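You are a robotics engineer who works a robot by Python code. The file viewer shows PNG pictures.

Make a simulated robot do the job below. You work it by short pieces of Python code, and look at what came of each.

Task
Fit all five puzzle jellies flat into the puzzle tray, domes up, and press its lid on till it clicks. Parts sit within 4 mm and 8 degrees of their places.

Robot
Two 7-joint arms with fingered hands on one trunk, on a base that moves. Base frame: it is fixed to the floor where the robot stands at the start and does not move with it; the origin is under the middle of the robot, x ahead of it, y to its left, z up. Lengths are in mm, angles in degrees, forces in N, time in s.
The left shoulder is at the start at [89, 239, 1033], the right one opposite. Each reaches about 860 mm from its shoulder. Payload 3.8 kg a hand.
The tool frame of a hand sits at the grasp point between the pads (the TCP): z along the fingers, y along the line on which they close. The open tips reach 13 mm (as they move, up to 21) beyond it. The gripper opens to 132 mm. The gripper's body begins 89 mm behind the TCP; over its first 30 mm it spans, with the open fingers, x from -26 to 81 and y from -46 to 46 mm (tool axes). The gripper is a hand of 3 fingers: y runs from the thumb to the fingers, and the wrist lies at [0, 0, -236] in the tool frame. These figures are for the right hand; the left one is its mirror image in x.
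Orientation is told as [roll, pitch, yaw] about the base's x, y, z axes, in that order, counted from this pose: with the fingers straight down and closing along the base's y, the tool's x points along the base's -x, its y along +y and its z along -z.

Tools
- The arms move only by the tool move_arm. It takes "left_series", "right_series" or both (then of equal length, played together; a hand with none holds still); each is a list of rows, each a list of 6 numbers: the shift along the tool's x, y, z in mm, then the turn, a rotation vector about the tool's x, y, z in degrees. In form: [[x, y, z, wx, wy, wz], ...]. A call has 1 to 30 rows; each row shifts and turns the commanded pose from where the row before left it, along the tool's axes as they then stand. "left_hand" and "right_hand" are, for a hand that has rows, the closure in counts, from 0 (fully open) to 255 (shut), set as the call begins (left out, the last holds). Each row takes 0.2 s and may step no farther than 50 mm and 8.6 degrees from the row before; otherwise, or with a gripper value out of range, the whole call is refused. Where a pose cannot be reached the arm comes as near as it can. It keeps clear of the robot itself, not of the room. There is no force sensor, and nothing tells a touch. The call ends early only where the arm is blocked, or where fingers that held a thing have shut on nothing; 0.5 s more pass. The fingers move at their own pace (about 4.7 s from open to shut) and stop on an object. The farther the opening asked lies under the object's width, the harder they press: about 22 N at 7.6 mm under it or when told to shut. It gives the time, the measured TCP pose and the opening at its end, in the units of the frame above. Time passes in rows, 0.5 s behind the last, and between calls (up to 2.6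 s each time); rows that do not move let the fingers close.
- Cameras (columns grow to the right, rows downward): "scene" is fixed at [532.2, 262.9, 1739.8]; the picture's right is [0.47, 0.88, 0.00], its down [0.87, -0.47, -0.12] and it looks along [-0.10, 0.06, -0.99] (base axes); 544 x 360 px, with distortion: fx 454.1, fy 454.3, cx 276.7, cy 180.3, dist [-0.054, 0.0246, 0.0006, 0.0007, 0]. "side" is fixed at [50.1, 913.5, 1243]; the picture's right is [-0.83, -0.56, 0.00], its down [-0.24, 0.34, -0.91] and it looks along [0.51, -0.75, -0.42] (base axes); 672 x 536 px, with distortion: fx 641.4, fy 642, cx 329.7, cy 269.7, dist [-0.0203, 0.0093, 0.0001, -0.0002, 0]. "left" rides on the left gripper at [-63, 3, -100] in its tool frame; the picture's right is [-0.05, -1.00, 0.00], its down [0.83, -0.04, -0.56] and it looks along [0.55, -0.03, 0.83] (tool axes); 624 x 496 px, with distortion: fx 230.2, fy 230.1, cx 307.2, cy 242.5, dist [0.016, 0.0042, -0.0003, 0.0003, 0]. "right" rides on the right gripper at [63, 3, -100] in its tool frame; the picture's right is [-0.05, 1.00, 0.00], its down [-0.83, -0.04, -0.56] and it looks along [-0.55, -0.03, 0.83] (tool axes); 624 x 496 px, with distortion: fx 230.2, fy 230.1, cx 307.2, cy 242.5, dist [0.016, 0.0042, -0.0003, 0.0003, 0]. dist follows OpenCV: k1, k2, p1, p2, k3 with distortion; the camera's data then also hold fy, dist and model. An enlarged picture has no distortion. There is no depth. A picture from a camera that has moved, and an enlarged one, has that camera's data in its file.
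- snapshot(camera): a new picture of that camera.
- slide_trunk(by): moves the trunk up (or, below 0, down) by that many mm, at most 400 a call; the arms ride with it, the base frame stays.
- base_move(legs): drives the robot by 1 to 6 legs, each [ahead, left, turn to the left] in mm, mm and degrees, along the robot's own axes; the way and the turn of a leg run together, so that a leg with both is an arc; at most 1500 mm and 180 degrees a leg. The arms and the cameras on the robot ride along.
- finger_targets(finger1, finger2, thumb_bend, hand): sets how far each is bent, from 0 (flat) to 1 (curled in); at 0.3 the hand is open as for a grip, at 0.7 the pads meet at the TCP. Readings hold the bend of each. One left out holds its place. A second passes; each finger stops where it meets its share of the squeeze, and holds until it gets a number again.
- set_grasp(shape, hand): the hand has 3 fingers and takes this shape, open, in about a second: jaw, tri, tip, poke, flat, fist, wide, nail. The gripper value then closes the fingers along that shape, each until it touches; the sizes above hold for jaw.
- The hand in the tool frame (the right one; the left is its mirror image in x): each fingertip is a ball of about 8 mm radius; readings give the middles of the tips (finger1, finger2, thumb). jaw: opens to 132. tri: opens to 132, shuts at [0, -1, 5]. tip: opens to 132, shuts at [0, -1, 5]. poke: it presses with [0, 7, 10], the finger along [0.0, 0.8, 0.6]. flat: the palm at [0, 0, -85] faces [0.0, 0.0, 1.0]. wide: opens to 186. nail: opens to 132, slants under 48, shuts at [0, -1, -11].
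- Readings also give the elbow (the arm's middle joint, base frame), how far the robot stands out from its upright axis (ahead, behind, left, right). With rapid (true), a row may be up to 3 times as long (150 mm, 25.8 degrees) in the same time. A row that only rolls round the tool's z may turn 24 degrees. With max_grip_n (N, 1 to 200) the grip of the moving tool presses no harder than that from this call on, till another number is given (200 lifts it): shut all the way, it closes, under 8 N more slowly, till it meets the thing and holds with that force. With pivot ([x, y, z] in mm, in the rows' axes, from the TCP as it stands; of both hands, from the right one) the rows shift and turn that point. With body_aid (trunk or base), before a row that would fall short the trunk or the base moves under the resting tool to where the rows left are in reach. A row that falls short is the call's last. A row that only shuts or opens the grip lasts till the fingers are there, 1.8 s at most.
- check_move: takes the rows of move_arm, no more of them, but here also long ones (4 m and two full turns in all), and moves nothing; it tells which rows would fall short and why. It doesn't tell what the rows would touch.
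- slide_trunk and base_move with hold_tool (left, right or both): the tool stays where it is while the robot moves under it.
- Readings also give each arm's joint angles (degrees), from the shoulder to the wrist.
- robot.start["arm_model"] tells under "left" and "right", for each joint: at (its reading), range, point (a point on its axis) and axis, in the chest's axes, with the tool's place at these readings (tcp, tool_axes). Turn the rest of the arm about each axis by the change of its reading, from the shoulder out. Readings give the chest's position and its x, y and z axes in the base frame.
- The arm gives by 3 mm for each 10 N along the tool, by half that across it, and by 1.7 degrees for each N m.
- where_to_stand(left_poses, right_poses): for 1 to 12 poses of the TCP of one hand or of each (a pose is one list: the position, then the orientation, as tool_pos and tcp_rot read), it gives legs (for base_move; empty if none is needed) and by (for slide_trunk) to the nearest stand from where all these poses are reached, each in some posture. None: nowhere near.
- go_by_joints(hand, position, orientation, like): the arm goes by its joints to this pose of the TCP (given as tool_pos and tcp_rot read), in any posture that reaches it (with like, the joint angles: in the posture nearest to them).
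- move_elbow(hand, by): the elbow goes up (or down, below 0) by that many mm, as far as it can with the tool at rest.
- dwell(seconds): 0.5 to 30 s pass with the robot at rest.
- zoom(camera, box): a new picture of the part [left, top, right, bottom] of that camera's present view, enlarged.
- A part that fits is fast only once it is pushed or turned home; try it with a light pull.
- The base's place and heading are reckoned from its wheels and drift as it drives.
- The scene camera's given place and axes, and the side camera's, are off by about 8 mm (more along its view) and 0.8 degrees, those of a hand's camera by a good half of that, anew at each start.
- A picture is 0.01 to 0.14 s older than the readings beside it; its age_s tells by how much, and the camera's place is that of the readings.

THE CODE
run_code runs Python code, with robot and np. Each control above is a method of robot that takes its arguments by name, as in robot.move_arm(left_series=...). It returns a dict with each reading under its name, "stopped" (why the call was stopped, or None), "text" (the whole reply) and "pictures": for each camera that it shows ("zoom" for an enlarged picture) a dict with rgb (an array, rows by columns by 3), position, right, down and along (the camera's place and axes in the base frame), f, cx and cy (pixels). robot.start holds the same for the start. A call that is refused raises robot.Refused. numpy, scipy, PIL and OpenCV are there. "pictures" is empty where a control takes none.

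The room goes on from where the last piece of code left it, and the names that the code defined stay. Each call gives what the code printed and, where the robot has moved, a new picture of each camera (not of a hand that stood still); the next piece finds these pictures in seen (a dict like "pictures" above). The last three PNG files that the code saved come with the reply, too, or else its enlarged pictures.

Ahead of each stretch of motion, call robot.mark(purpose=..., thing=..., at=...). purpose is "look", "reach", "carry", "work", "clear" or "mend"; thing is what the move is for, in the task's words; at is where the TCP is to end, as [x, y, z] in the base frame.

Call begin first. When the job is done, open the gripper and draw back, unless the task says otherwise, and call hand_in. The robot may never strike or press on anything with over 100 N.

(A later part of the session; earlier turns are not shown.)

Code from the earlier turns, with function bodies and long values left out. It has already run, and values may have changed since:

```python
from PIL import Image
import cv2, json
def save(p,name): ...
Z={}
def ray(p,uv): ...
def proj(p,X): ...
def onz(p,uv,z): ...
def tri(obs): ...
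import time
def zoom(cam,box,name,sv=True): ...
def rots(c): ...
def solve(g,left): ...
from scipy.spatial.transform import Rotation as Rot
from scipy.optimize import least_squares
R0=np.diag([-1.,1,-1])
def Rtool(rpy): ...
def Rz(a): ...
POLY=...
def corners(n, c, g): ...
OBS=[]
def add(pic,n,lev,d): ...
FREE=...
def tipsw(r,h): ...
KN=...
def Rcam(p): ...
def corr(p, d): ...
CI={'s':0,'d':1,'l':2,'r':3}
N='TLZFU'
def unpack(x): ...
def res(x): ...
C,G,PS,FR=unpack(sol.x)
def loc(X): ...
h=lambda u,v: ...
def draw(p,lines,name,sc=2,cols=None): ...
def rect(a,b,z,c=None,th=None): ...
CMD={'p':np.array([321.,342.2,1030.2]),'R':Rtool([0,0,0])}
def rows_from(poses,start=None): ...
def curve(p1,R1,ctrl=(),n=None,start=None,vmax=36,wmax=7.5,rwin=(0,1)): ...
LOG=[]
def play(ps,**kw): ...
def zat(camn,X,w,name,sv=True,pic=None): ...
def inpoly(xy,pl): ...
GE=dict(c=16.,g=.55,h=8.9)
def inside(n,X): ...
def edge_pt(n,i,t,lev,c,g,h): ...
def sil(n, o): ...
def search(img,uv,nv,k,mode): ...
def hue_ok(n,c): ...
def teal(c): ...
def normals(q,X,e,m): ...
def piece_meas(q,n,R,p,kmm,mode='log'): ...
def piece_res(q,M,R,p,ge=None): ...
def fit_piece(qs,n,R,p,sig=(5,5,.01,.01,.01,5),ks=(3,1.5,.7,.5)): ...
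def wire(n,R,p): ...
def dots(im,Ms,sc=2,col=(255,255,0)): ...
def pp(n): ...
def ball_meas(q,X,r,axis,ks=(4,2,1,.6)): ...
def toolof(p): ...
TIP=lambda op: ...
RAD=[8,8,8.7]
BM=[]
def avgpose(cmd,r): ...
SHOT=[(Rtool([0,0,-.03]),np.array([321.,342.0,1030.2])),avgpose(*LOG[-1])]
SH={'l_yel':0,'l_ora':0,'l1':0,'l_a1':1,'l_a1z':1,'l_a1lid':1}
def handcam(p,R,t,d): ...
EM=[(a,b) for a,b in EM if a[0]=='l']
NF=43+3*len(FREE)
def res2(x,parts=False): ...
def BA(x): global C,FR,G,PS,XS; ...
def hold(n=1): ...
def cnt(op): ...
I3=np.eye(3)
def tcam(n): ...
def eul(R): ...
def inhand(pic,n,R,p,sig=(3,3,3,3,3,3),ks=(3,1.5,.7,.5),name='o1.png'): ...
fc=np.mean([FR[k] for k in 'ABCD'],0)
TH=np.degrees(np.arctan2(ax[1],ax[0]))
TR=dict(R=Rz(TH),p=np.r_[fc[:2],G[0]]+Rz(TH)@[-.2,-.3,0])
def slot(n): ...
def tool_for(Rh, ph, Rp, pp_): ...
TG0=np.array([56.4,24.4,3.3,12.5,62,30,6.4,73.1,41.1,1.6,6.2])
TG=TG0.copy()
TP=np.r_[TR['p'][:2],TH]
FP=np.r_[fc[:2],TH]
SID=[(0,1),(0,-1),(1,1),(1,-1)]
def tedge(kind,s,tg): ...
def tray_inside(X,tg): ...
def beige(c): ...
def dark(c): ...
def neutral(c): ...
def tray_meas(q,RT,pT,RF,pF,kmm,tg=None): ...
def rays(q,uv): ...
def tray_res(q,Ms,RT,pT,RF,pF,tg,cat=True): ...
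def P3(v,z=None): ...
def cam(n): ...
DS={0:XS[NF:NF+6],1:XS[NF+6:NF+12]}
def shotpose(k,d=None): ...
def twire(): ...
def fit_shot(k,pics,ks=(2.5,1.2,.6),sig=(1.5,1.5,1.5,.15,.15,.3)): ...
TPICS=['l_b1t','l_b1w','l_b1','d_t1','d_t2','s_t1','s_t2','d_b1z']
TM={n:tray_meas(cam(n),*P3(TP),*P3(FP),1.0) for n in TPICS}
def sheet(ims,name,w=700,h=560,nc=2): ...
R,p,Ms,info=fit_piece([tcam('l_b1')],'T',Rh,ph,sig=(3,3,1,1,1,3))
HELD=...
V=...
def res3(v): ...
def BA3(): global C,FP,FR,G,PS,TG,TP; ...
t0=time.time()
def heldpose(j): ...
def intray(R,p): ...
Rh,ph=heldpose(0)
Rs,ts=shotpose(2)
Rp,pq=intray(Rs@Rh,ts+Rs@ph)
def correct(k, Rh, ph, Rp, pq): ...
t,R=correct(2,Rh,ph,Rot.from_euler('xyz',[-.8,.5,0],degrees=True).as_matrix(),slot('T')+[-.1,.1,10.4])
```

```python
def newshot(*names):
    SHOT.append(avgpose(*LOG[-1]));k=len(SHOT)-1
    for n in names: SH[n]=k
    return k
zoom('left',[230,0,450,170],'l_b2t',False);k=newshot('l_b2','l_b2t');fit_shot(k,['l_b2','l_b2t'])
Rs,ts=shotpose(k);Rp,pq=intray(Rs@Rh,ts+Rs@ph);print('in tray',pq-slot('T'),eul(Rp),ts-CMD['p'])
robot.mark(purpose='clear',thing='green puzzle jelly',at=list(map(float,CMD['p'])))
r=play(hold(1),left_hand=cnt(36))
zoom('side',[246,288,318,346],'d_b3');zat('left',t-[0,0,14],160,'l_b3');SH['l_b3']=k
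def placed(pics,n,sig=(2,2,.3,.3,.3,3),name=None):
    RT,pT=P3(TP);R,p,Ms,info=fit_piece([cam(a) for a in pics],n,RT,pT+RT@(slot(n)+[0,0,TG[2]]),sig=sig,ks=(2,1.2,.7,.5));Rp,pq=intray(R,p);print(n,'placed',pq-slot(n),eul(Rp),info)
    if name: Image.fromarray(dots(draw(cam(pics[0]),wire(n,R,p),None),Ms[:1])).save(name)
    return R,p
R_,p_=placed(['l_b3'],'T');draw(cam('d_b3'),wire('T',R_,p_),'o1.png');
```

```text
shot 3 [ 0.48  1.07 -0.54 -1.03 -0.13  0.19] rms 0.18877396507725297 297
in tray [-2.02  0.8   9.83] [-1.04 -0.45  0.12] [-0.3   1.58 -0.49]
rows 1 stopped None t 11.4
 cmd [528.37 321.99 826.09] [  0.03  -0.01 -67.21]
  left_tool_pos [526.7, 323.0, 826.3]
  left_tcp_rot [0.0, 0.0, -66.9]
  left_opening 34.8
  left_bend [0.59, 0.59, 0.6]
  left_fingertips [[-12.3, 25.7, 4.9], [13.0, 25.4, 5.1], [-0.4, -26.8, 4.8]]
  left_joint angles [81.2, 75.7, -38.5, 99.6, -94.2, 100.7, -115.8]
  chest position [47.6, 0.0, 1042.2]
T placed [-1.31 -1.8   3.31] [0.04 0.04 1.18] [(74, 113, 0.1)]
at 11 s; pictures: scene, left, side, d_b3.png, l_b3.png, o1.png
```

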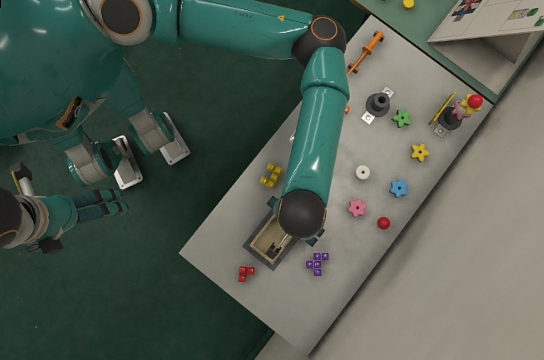

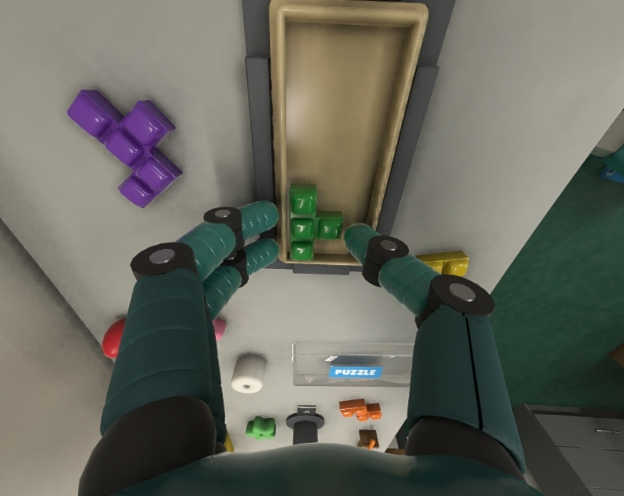

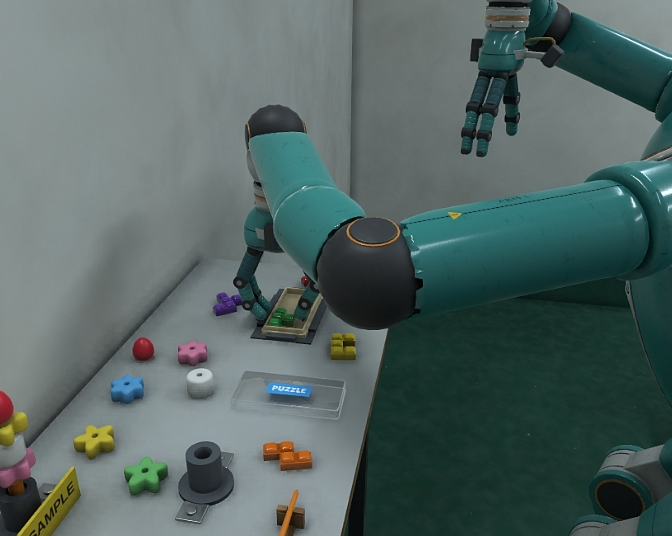

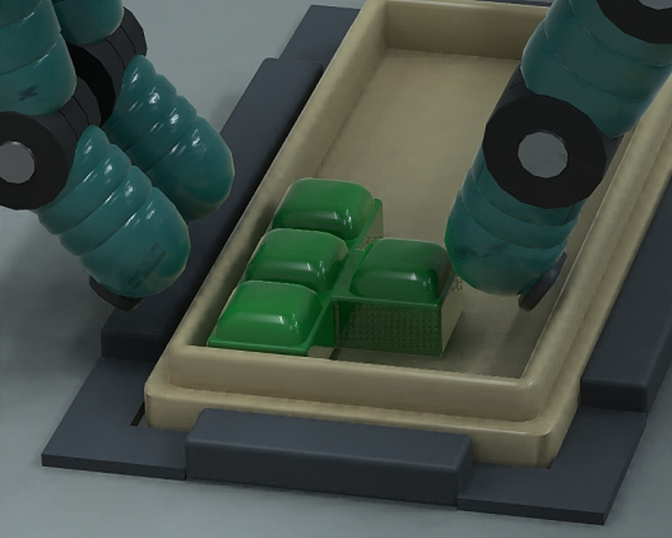

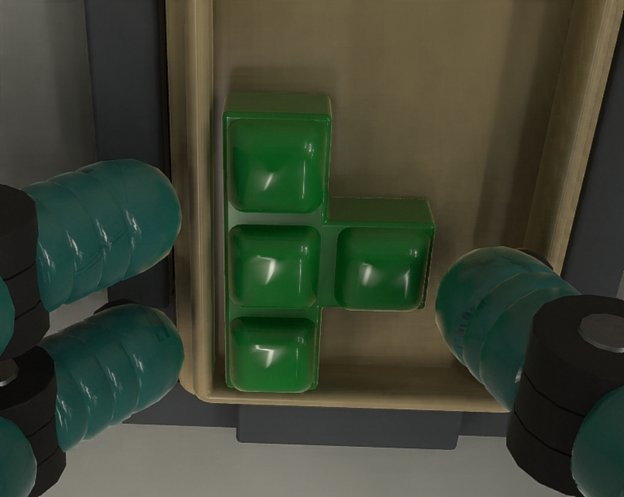

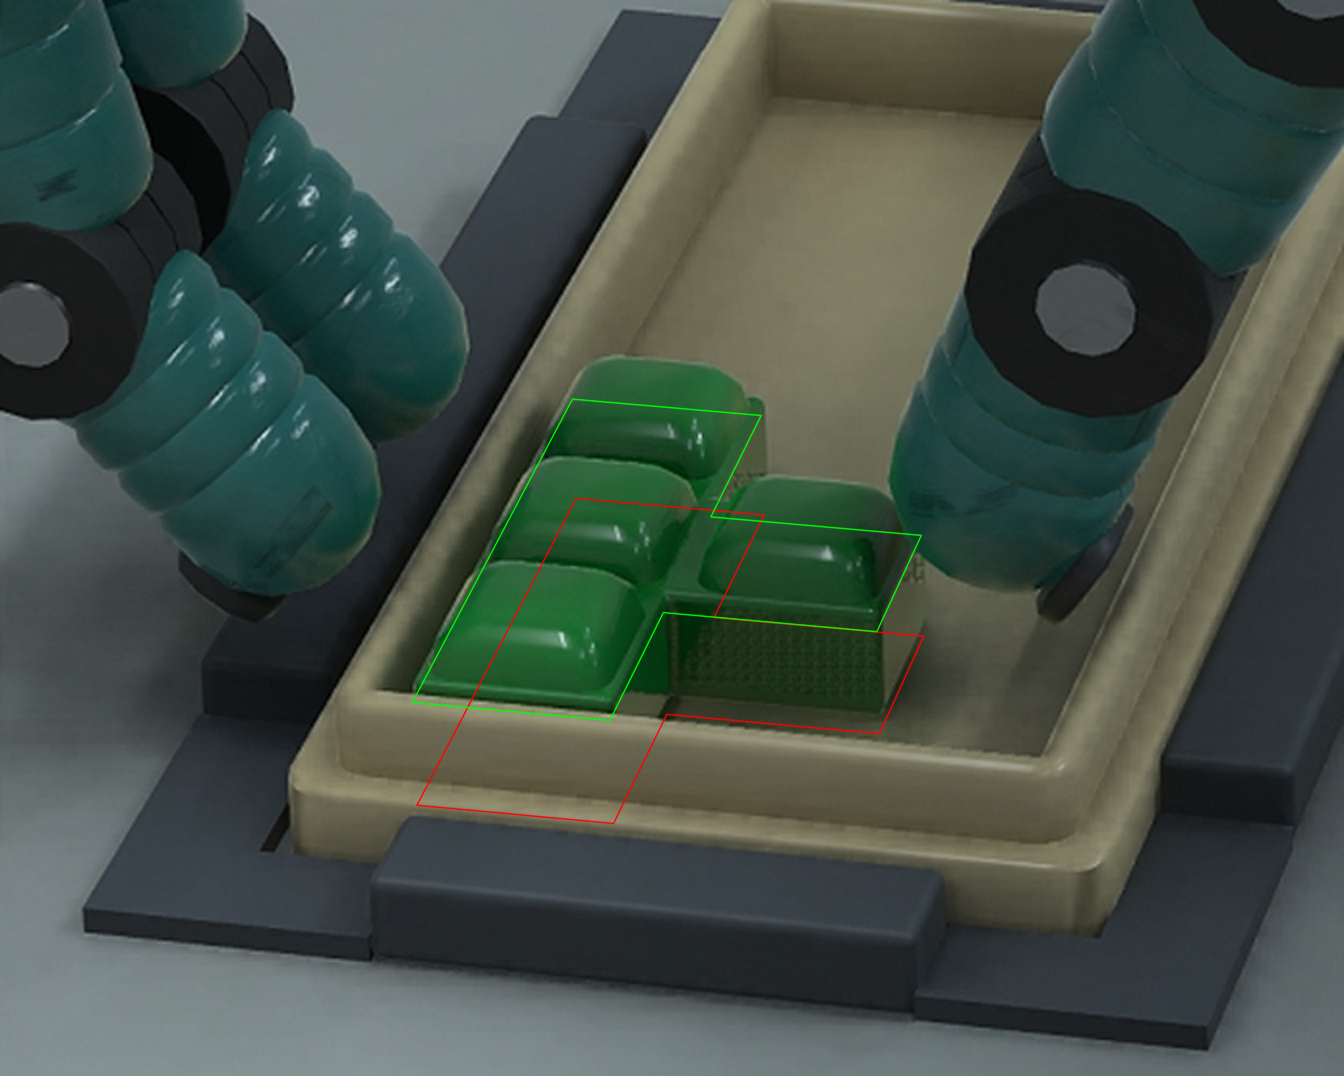

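```python
def fit_all(k,pics,pieces=(),held=None,ks=(2,1.2,.6,.5),sig=(1.,1.,1.,.1,.1,.2),name='o1.png',hsig=(1,1,.6,1,1,2),psig=(2,2,.15,.2,.2,3)):
    # joint fit: tool pose of shot k, tray pose, pieces lying in tray (PL: pose in tray frame), held piece
    global TP
    x=np.r_[np.zeros(6),TP,np.zeros(6*len(pieces)+6)];TP0=TP.copy()
    rv=lambda d:Rot.from_rotvec(d,degrees=True).as_matrix()
    def st(x):
        Rs,ts=shotpose(k,x[:6]);qs=[handcam(Z[n],Rs,ts,C[2]) if n[0]=='l' else cam(n) for n in pics];RT,pT=P3(x[6:9]);ob=[]
        for j,n in enumerate(pieces):
            d=x[9+6*j:15+6*j];Rp,pq=PL.get(n,(I3,slot(n)));ob.append((n,RT@rv(d[3:])@Rz(eul(Rp)[2]),pT+RT@(np.r_[pq[:2],TG[2]]+d[:3])))
        if held: d=x[-6:];ob.append((held[0],Rs@rv(d[3:])@held[1],ts+Rs@(held[2]+d[:3])))
        return qs,RT,pT,ob
    for kk in ks:
        qs,RT,pT,ob=st(x)
        TMs=[[M for M in tray_meas(q,RT,pT,*P3(FP),kk) if not((n[0]=='s' and M['kind'] in('fl','ri')) or (n[0]=='d' and M['kind']=='fl' and M['s']==2))] for n,q in zip(pics,qs)]
        PMs=[[piece_meas(q,n,R,p,kk,'chroma' if kk>1 else 'log') for n,R,p in ob] for q in qs]
        def f(x):
            qs,RT,pT,ob=st(x);r=[]
            for q,T_,P_ in zip(qs,TMs,PMs):
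                r.append(tray_res(q,T_,RT,pT,*P3(FP),TG)/(.2+.3*kk))
                for M,(n,R,p) in zip(P_,ob): r.append(piece_res(q,M,R,p)/(.15+.3*kk))
            return np.r_[np.concatenate(r),x[:6]/sig,(x[6:9]-TP0)/1.5,x[9:-6]/np.tile(psig,len(pieces)),x[-6:]/hsig]
        npri=len(x)
        def g(x):
            r=f(x);a=r[:-npri];r[:-npri]=np.sign(a)*np.sqrt(np.log1p(a*a));return r
        x=least_squares(g,x).x
    DS[k]=x[:6];TP=x[6:9].copy();qs,RT,pT,ob=st(x)
    print('shot',x[:6],'actual-cmd',shotpose(k)[1]-CMD['p'],'tray in fixture',Rz(FP[2])[:2,:2].T@(TP-FP)[:2],round(TP[2]-FP[2],2),'rms',np.sqrt(np.mean(f(x)[:-npri]**2)).round(2))
    out=None
    for j,(n,R,p) in enumerate(ob):
        Rp,pq=intray(R,p);print(' ',n,pq-slot(n),eul(Rp),[len(P_[j]['i']) for P_ in PMs])
        if j<len(pieces): PL[n]=(Rp,pq)
        else: out=(rv(x[-3:])@held[1],held[2]+x[-6:-3]);print('  in hand',out[1],eul(R0@out[0]))
    if name: sheet([dots(draw(q,twire()+sum([wire(*o) for o in ob],[]),None,cols=[0,1,2,3]+[4,5]*len(ob)),T_+P_) for q,T_,P_ in zip(qs,TMs,PMs)],name,780,624)
    return out
PL={}
fit_all(3,['l_b2','l_b2t','d_b2'],held=('T',Rh,ph),name=None)
zoom('left',[230,0,450,170],'l_b3t',False);zoom('side',[272,272,340,326],'d_b3f',False);k=newshot('l_b3','l_b3t')
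fit_all(k,['l_b3','l_b3t','d_b3','d_b3f'],'T')
```

```text
shot [ 1.17 -0.07  0.26 -0.25 -0.06 -0.03] actual-cmd [0.38 0.44 0.31] tray in fixture [0.15 0.19] -0.17 rms 0.35
  T [-0.8   0.92 11.51] [-0.15  0.98 -0.02] [48, 0, 28]
  in hand [-0.38  0.22 13.93] [-0.13  1.23  0.2 ]
shot [ 0.36  0.37 -0.96  0.04  0.   -0.23] actual-cmd [-0.47  0.88 -0.85] tray in fixture [ 0.13 -0.39] 0.19 rms 0.37
  T [ 0.71 -1.1   3.88] [-0.01 -0.01 -0.98] [17, 0, 20, 7]
at 11 s; pictures: o1.png
```

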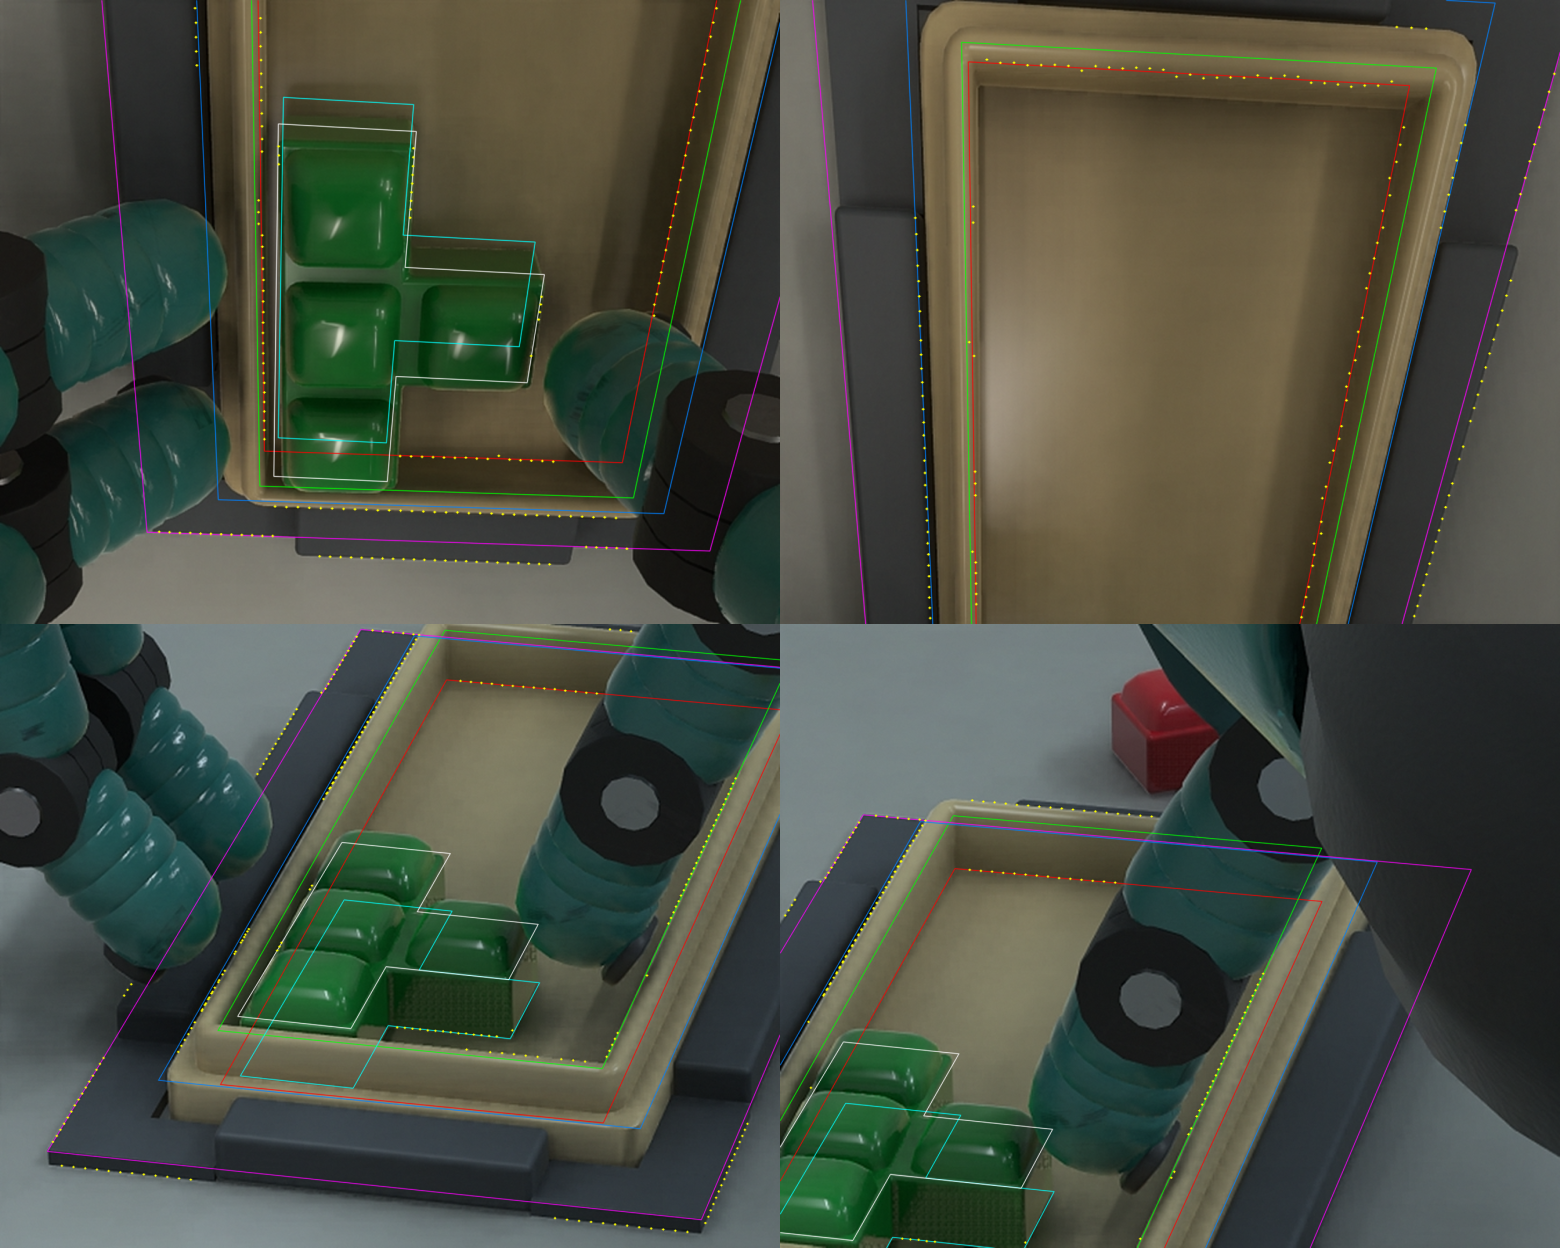

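```python
import inspect
def fit_all(k,pics,pieces=(),held=None,statics='',ks=(3.5,2,1.2,.6,.5),sig=(1.5,1.5,1.5,.15,.15,.3),name='o1.png',hsig=(1,1,.6,1,1,2),psig=(2,2,.15,.2,.2,3),show=None):
    global TP
    x=np.r_[np.zeros(6),TP,np.zeros(6*len(pieces)+6)];TP0=TP.copy()
    rv=lambda d:Rot.from_rotvec(d,degrees=True).as_matrix()
    def st(x):
        Rs,ts=shotpose(k,x[:6]);qs=[handcam(Z[n],Rs,ts,C[2]) if n[0]=='l' else cam(n) for n in pics];RT,pT=P3(x[6:9]);ob=[]
        for j,n in enumerate(pieces):
            d=x[9+6*j:15+6*j];Rp,pq=PL.get(n,(I3,slot(n)));ob.append((n,RT@rv(d[3:])@Rz(eul(Rp)[2]),pT+RT@(np.r_[pq[:2],TG[2]]+d[:3])))
        if held: d=x[-6:];ob.append((held[0],Rs@rv(d[3:])@held[1],ts+Rs@(held[2]+d[:3])))
        return qs,RT,pT,ob+[(n,*pp(n)) for n in statics]
    def vis(q,p):
        if (p-q['position'])@q['along']<30: return False
        u,v=proj(q,p)[0];H,W=q['rgb'].shape[:2];return -80<u<W+80 and -80<v<H+80
    E0=dict(i=[],uv=[])
    for kk in ks:
        qs,RT,pT,ob=st(x)
        TMs=[[M for M in tray_meas(q,RT,pT,*P3(FP),kk if n[0]=='l' else min(kk,1.2)) if not(((n[0]=='s' or kk>1.5) and M['kind'] in('fl','ri')) or (n[0]=='d' and M['kind']=='fl' and M['s']==2))] for n,q in zip(pics,qs)]
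        PMs=[[piece_meas(q,n,R,p,kk,'chroma' if kk>1 else 'log') if vis(q,p) else E0 for n,R,p in ob] for q in qs]
        def f(x):
            qs,RT,pT,ob=st(x);r=[]
            for q,T_,P_ in zip(qs,TMs,PMs):
                r.append(tray_res(q,T_,RT,pT,*P3(FP),TG)/(.15+.4*kk))
                for M,(n,R,p) in zip(P_,ob): r.append(piece_res(q,M,R,p)/(.1+.4*kk))
            return np.r_[np.concatenate(r),x[:6]/sig,(x[6:9]-TP0)/1.5,x[9:-6]/np.tile(psig,len(pieces)),x[-6:]/hsig]
        npri=len(x)
        def g(x):
            r=f(x);a=r[:-npri];r[:-npri]=np.sign(a)*np.sqrt(np.log1p(a*a));return r
        x=least_squares(g,x).x
    DS[k]=x[:6];TP=x[6:9].copy();qs,RT,pT,ob=st(x)
    print('shot',x[:6],'actual-cmd',shotpose(k)[1]-CMD['p'],'tray in fixture',Rz(FP[2])[:2,:2].T@(TP-FP)[:2],round(TP[2]-FP[2],2),'rms',np.sqrt(np.mean(f(x)[:-npri]**2)).round(2),len(f(x)))
    out=None
    for j,(n,R,p) in enumerate(ob[:len(ob)-len(statics)]):
        Rp,pq=intray(R,p);print(' ',n,pq-slot(n),eul(Rp),[len(P_[j]['i']) for P_ in PMs])
        if j<len(pieces): PL[n]=(Rp,pq)
        else: out=(rv(x[-3:])@held[1],held[2]+x[-6:-3]);print('  in hand',out[1],eul(R0@out[0]))
    if name: sheet([dots(draw(q,twire()+sum([wire(*o) for o in ob if vis(q,o[2])],[]),None,cols=[0,1,2,3]+[4,5]*len(ob)),T_+P_) for q,T_,P_ in list(zip(qs,TMs,PMs))[:show]],name,780,624)
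    return out
PL={}
zoom('left',[50,80,210,215],'l_b3f',False);SH['l_b3f']=4
fit_all(4,['l_b3','l_b3t','d_b3','l_b3f','d_b3f'],'T',statics='F',show=4)
```

```text
shot [ 1.53 -0.93  0.95  0.01  0.11 -0.  ] actual-cmd [ 0.69 -0.42  1.05] tray in fixture [ 0.23 -0.38] 0.16 rms 0.42 925
  T [ 0.01 -1.12  4.09] [0.02 0.04 0.78] [69, 0, 26, 0, 7]
at 11 s; pictures: o1.png
```

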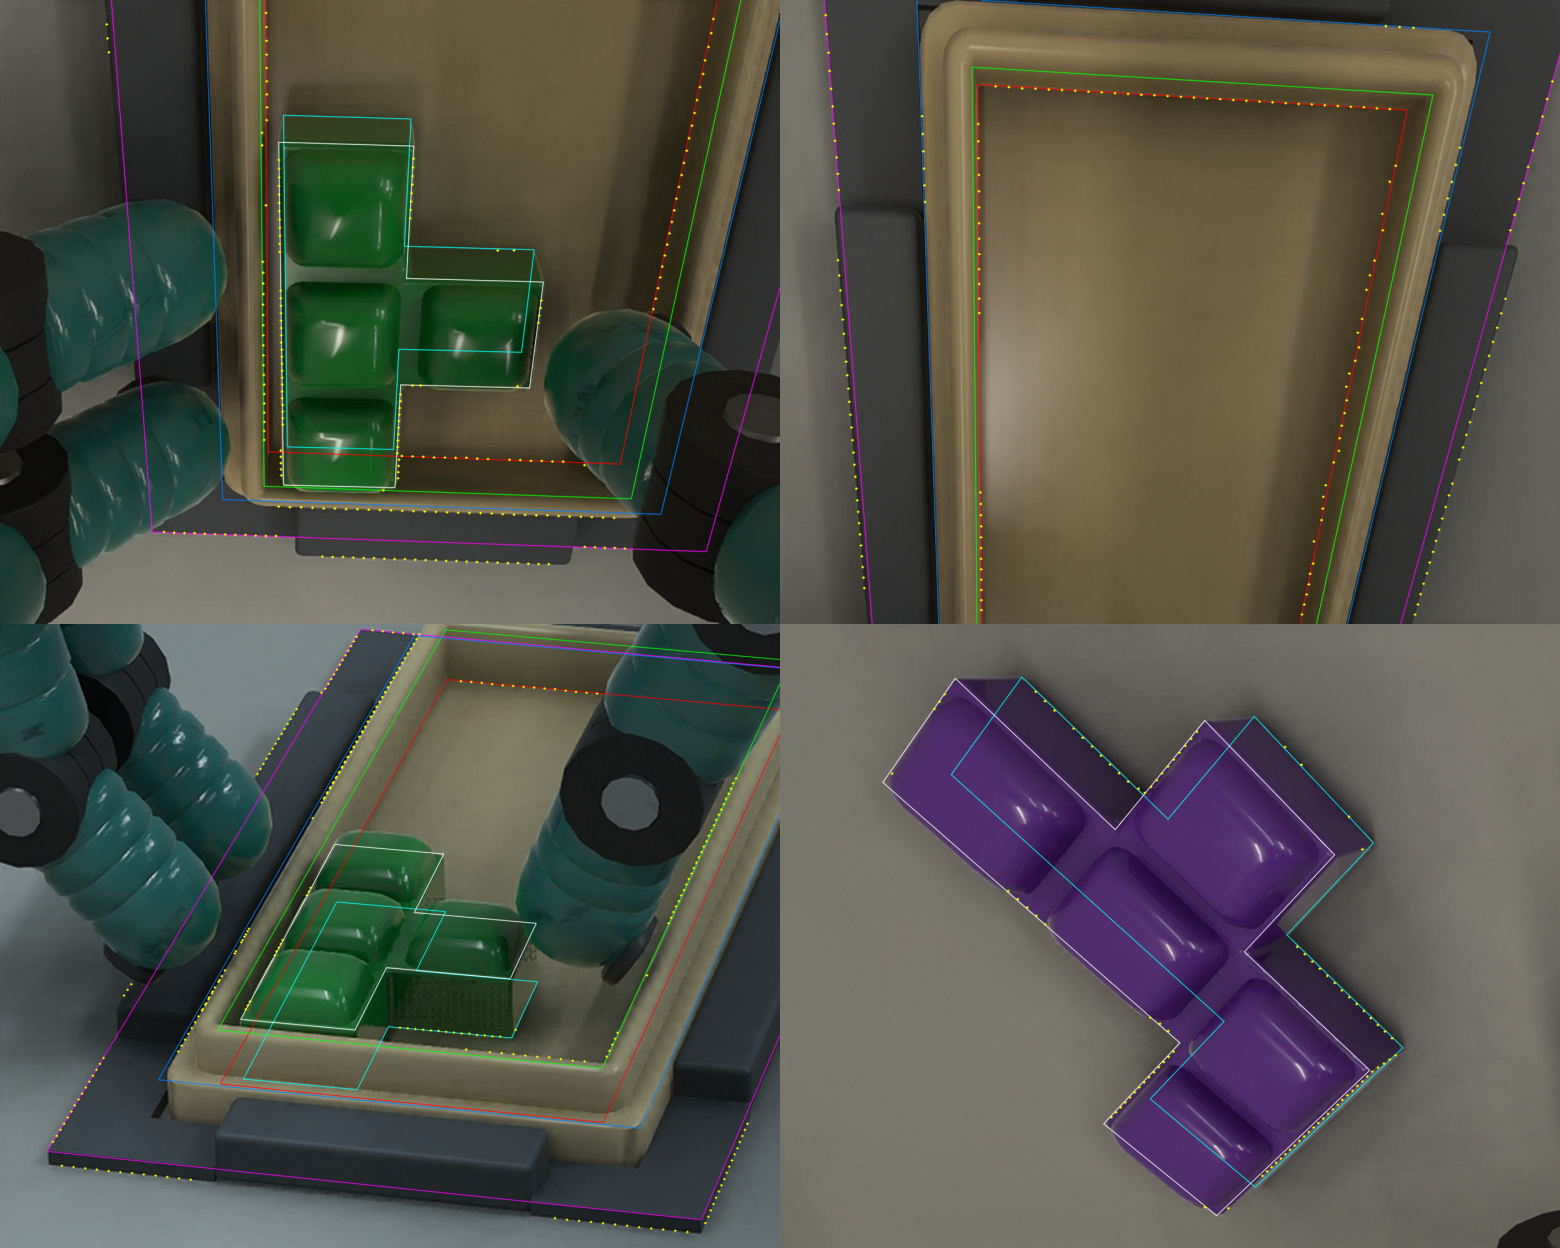

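```python
RT,pT=P3(TP);p0=CMD['p'].copy();R=CMD['R'].copy()
robot.mark(purpose='work',thing='green puzzle jelly',at=list(map(float,p0+RT@[0,3.9,-3.5])))
r=play([(p0+RT@[0,1.2,-2.2],R),(p0+RT@[0,2.4,-3.5],R),(p0+RT@[0,3.9,-3.5],R)])
def look(tag,X,w=160,extra=(),side=True):
    names=['l_'+tag];zat('left',X,w,names[0],False)
    for i,(Y,ww) in enumerate(extra): names.append('l_%s_%d'%(tag,i));zat('left',Y,ww,names[-1],False)
    k=newshot(*names)
    if side: names.insert(1,'d_'+tag);zat('side',X,90,names[1],False)
    return k,names
k,nm=look('b4',CMD['p']-[0,0,14],extra=[(pT+RT@[35,0,8],220),(pp('F')[1],160)])
fit_all(k,nm,'T',statics='F',show=2)
```

```text
rows 3 stopped None t 12.3
 cmd [531.95 323.54 822.59] [  0.03  -0.01 -67.21]
  left_tool_pos [532.1, 323.9, 822.4]
  left_tcp_rot [0.0, 0.0, -66.9]
  left_opening 35.7
  left_bend [0.59, 0.59, 0.59]
  left_fingertips [[-12.3, 25.7, 4.9], [13.0, 25.4, 5.1], [-0.4, -26.8, 4.8]]
  left_joint angles [81.2, 75.3, -38.8, 98.5, -94.7, 100.4, -116.6]
  chest position [47.6, 0.0, 1042.2]
shot [ 0.7  -0.12  0.8  -0.02  0.13 -0.01] actual-cmd [0.77 0.06 0.71] tray in fixture [ 0.19 -0.12] 0.11 rms 0.33 801
  T [-0.36  0.87  4.11] [-0.05  0.06  0.26] [70, 19, 0, 0]
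at 12 s; pictures: scene, left, side, o1.png
```

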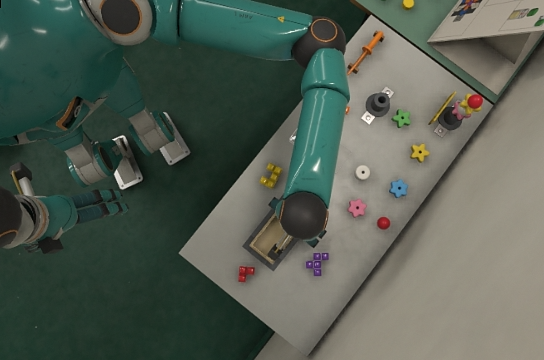

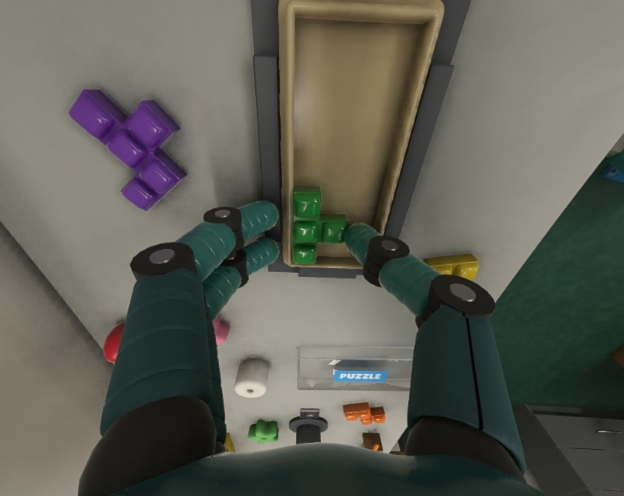

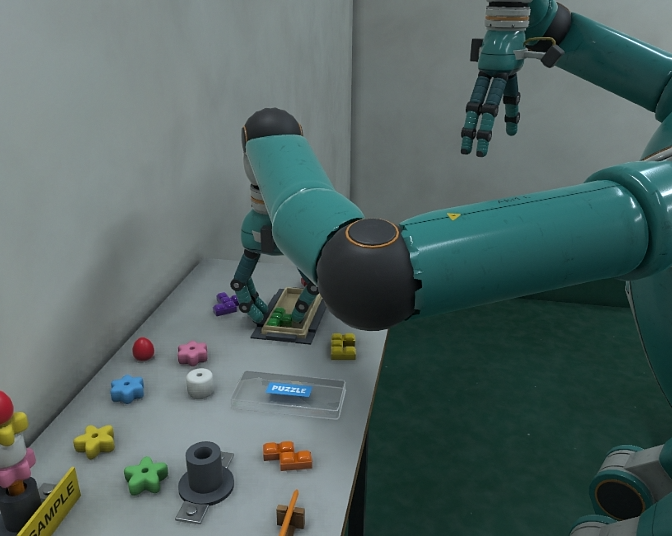

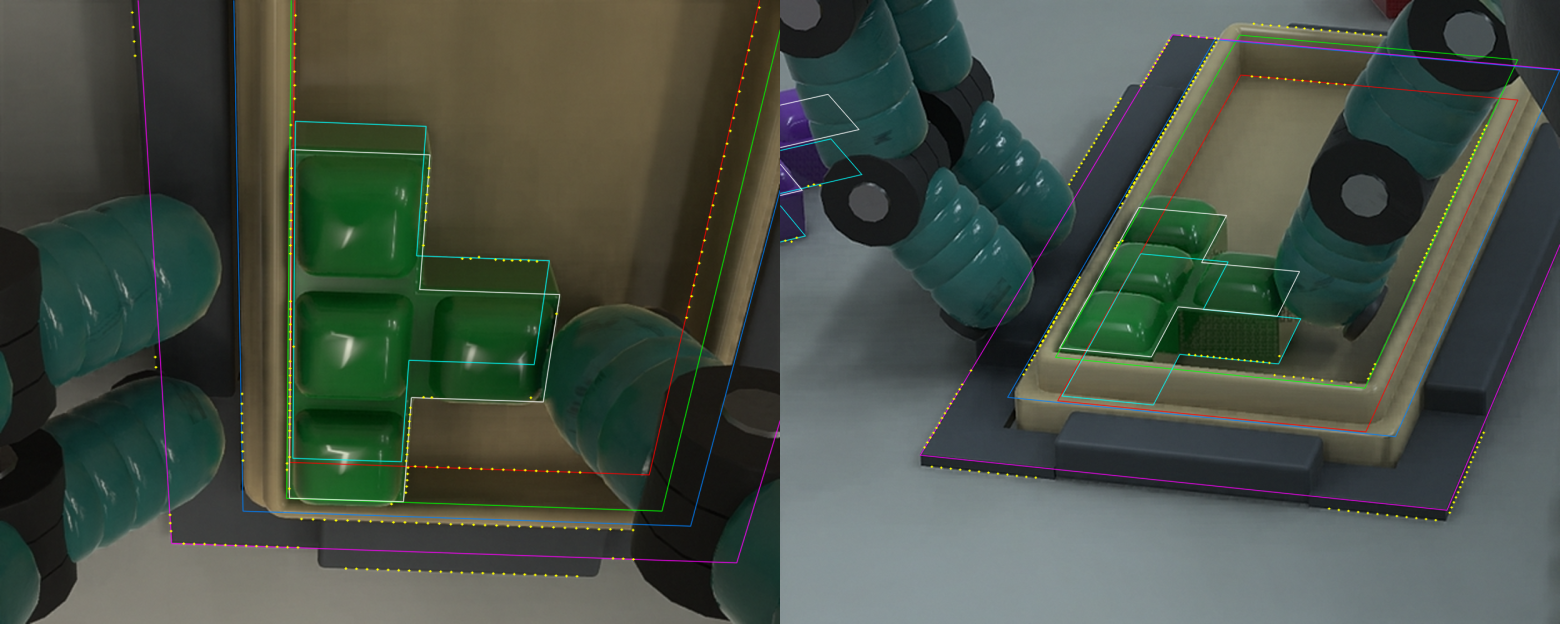

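```python
GR={'L':(90,[0,-2.0]),'Z':(90,None),'F':(180,None),'U':(0,None)}
def grasp_pose(n,z):
    R,p=pp(n);a,off=GR[n];return np.r_[(p+R@np.r_[off,0])[:2],z],R@Rz(a)@R0
t,R=grasp_pose('L',829)
robot.mark(purpose='reach',thing='red puzzle jelly',at=[float(t[0]),float(t[1]),815.5])
r=play(curve(t,R,ctrl=[CMD['p']+RT@[0,-3,45],CMD['p']+[0,0,60],t+[0,0,65],t+[0,0,35]],vmax=30,wmax=8.4,rwin=(.08,.97)),left_hand=cnt(42))
def ontable(tag,n,w=150):
    zat('left',pp(n)[1]+[0,0,7],w,'l_'+tag,False);k=newshot('l_'+tag);Rs,ts=shotpose(k);R,p=pp(n)
    Rh,ph=inhand('l_'+tag,n,Rs.T@R,Rs.T@(p-ts),sig=(3,3,.3,.1,.1,3))
    print(' expected',Rs.T@(p-ts),eul(R0@Rs.T@R));return Rh,ph
Rh,ph=ontable('c1','L');zat('side',pp('L')[1]+[0,0,10],90,'d_c1');
```

```text
rows 24 stopped None t 17.6
 cmd [578.11 185.4  829.  ] [ 0.    0.   56.94]
  left_tool_pos [577.3, 186.2, 828.2]
  left_tcp_rot [0.2, 0.0, 56.8]
  left_opening 41.1
  left_bend [0.57, 0.57, 0.58]
  left_fingertips [[-11.9, 28.8, 5.0], [12.6, 29.9, 5.0], [-0.6, -30.1, 3.9]]
  left_joint angles [100.9, 57.6, -56.1, 87.9, -95.2, 99.5, 18.5]
  chest position [48.0, 0.9, 1040.0]
in hand L [-1.16  0.85 27.75] [  0.01  -0.1  -90.21] [(85, 87, 0.1)]
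 expected [-1.88 -0.6  27.63] [ -0.    -0.1  -89.93]
at 18 s; pictures: scene, left, side, o1.png, d_c1.png
```

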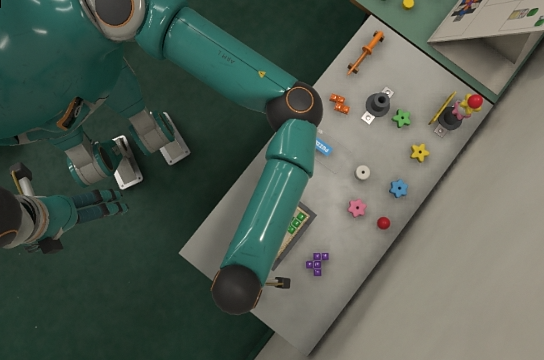

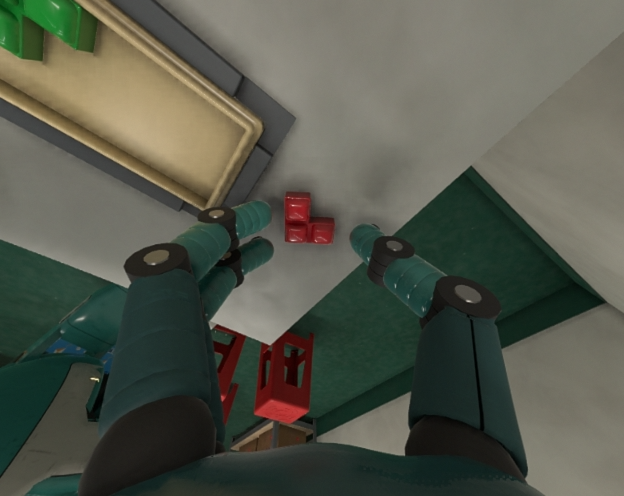

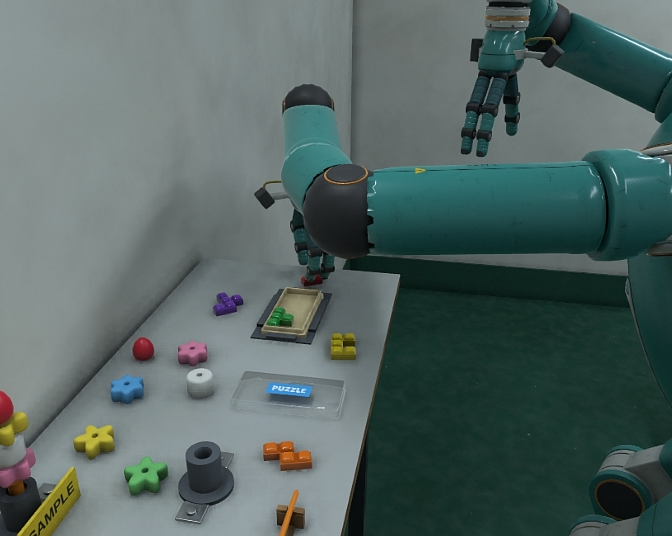

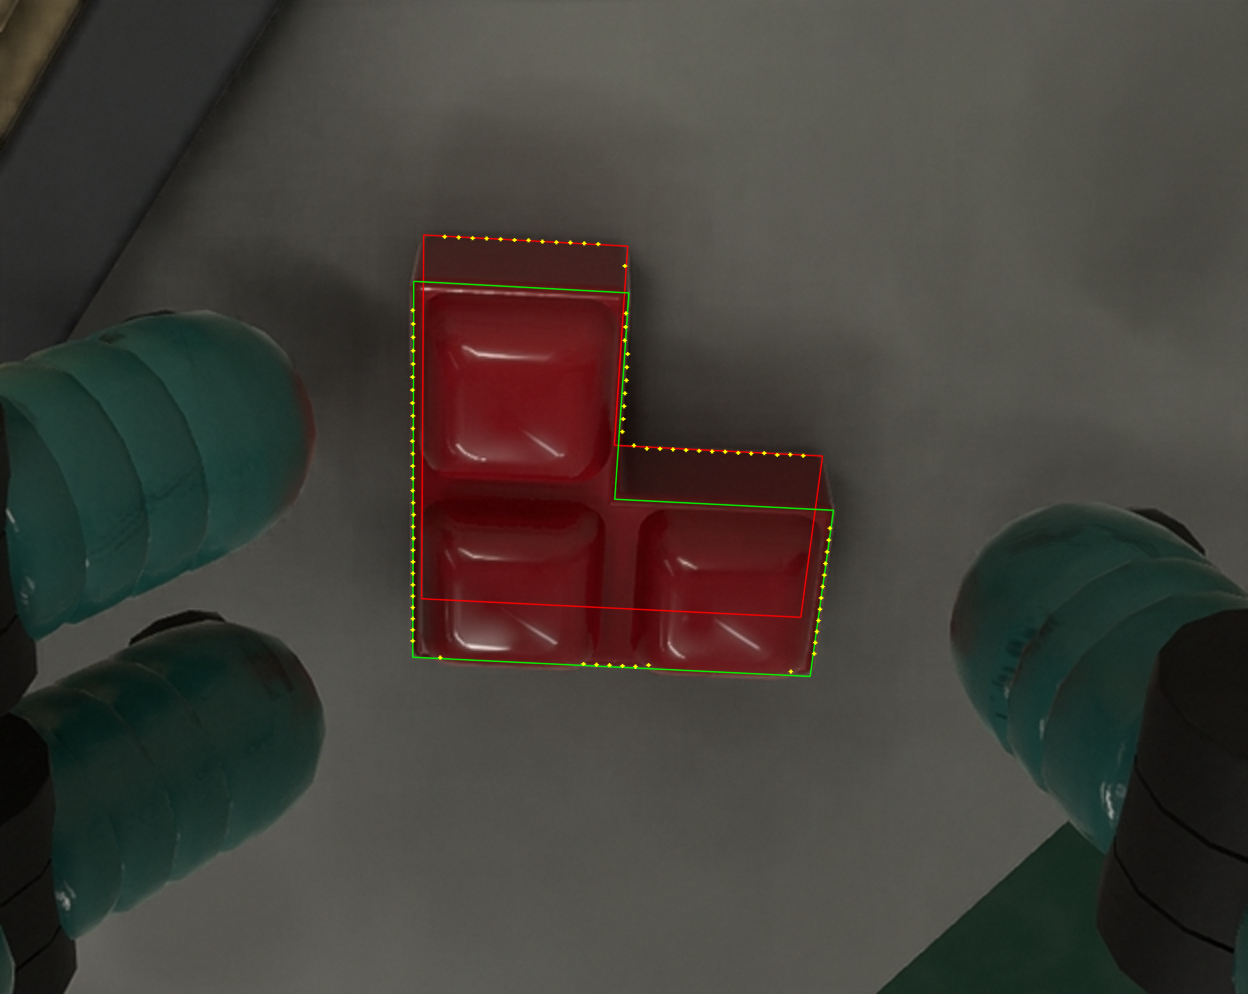

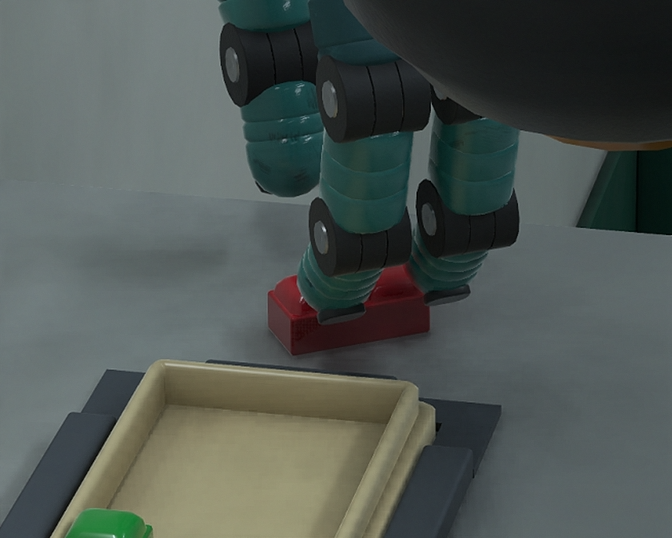

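```python
def descend(Rh,ph,want,yaw,op=None):
    dyaw=(eul(R0@Rh)[2]-yaw+180)%360-180
    t=CMD['p']+CMD['R']@(ph-np.array(want));R=Rz(dyaw)@CMD['R']
    kw={} if op is None else dict(left_hand=cnt(op))
    return play(curve(t,R,ctrl=[t+[0,0,9]],vmax=6),**kw)
r=descend(Rh,ph,[-2.1,.3,14.5],-90,37)
Rh,ph=ontable('c2','L')
```

```text
rows 4 stopped None t 18.8
 cmd [577.13 184.91 815.75] [ 0.    0.   56.73]
  left_tool_pos [577.7, 185.6, 815.4]
  left_tcp_rot [0.2, 0.0, 56.8]
  left_opening 37.4
  left_bend [0.59, 0.59, 0.58]
  left_fingertips [[-12.3, 25.7, 5.3], [12.6, 27.2, 5.9], [-0.1, -28.2, 4.0]]
  left_joint angles [99.7, 57.4, -56.5, 88.3, -96.0, 98.4, 18.6]
  chest position [48.0, 0.9, 1040.0]
in hand L [-2.32  0.07 15.19] [  0.02  -0.1  -90.1 ] [(82, 85, 0.1)]
 expected [-2.5  -0.52 14.61] [ -0.    -0.1  -89.82]
at 19 s; pictures: scene, left, side, o1.png
```

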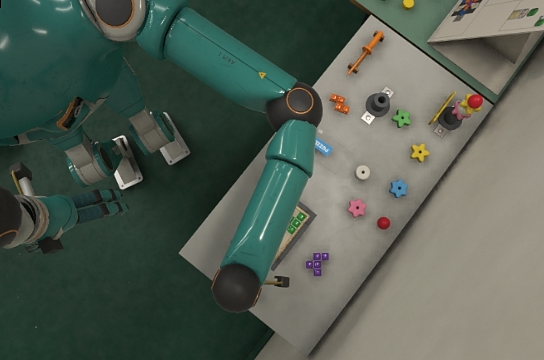

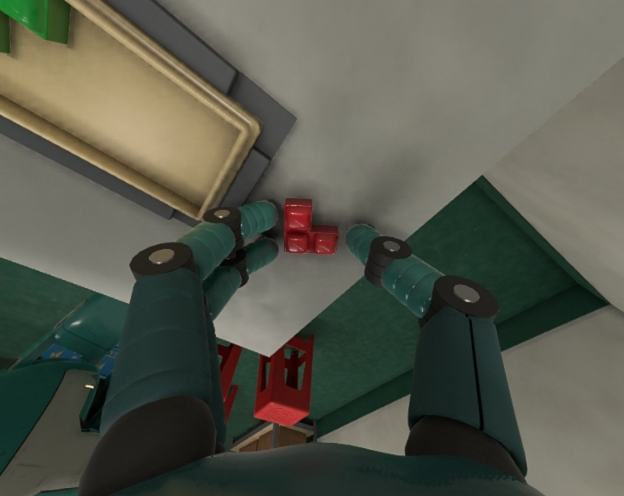

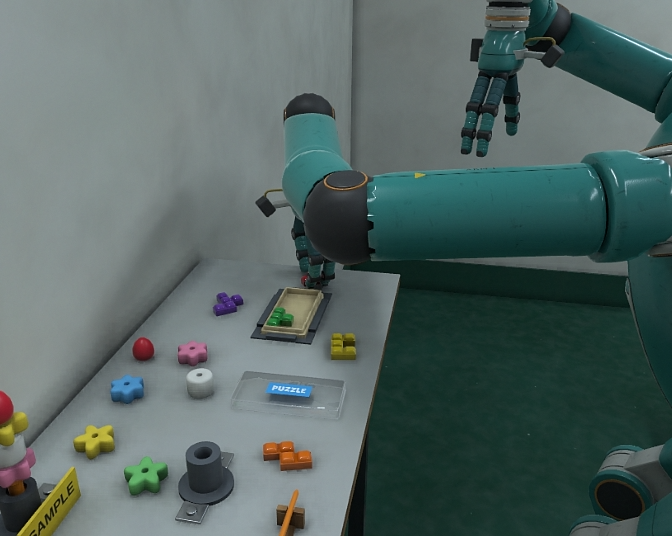

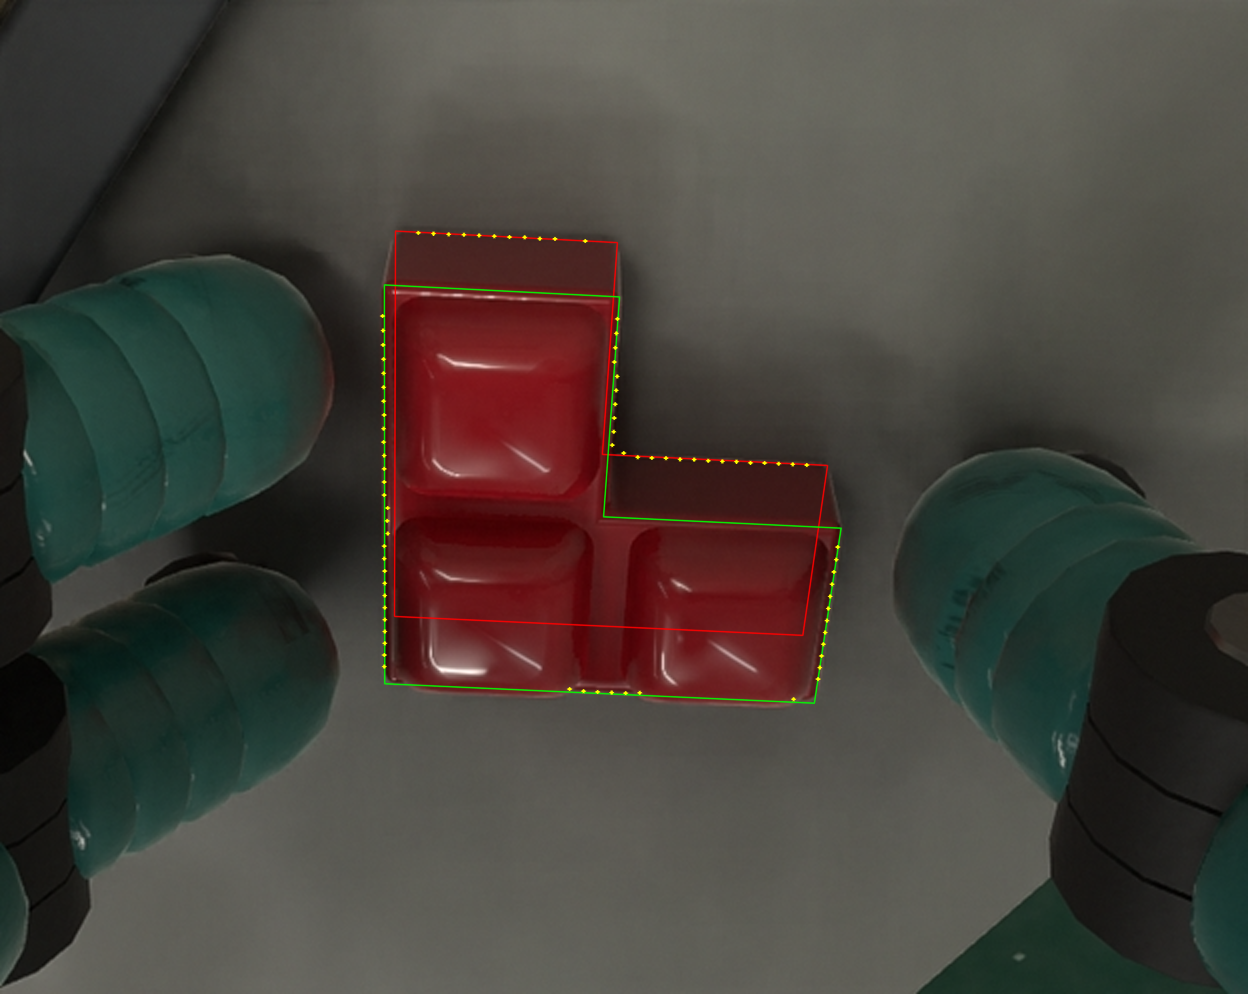

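```python
r=play(hold(1),left_hand=255,max_grip_n=6)
def inhand2(tag,n,Rh,ph):
    zat('left',CMD['p']+CMD['R']@(ph-[0,0,7]),150,'l_'+tag,False);return inhand('l_'+tag,n,Rh,ph,sig=(2,2,.3,.7,.7,4))
Rh,ph=inhand2('c3','L',Rh,ph)
```

```text
rows 1 stopped None t 20.1
 cmd [577.13 184.91 815.75] [ 0.    0.   56.73]
  left_tool_pos [577.8, 185.5, 815.8]
  left_tcp_rot [0.1, 0.0, 56.8]
  left_opening 27.1
  left_bend [0.62, 0.63, 0.61]
  left_fingertips [[-12.1, 21.2, 5.0], [12.4, 20.1, 4.8], [-0.1, -22.1, 4.3]]
  left_joint angles [99.7, 57.4, -56.5, 88.3, -96.0, 98.3, 18.6]
  chest position [48.0, 0.9, 1040.0]
in hand L [-2.57 -1.14 15.24] [  0.72   0.67 -88.46] [(58, 84, 0.15)]
at 20 s; pictures: scene, left, side, o1.png
```

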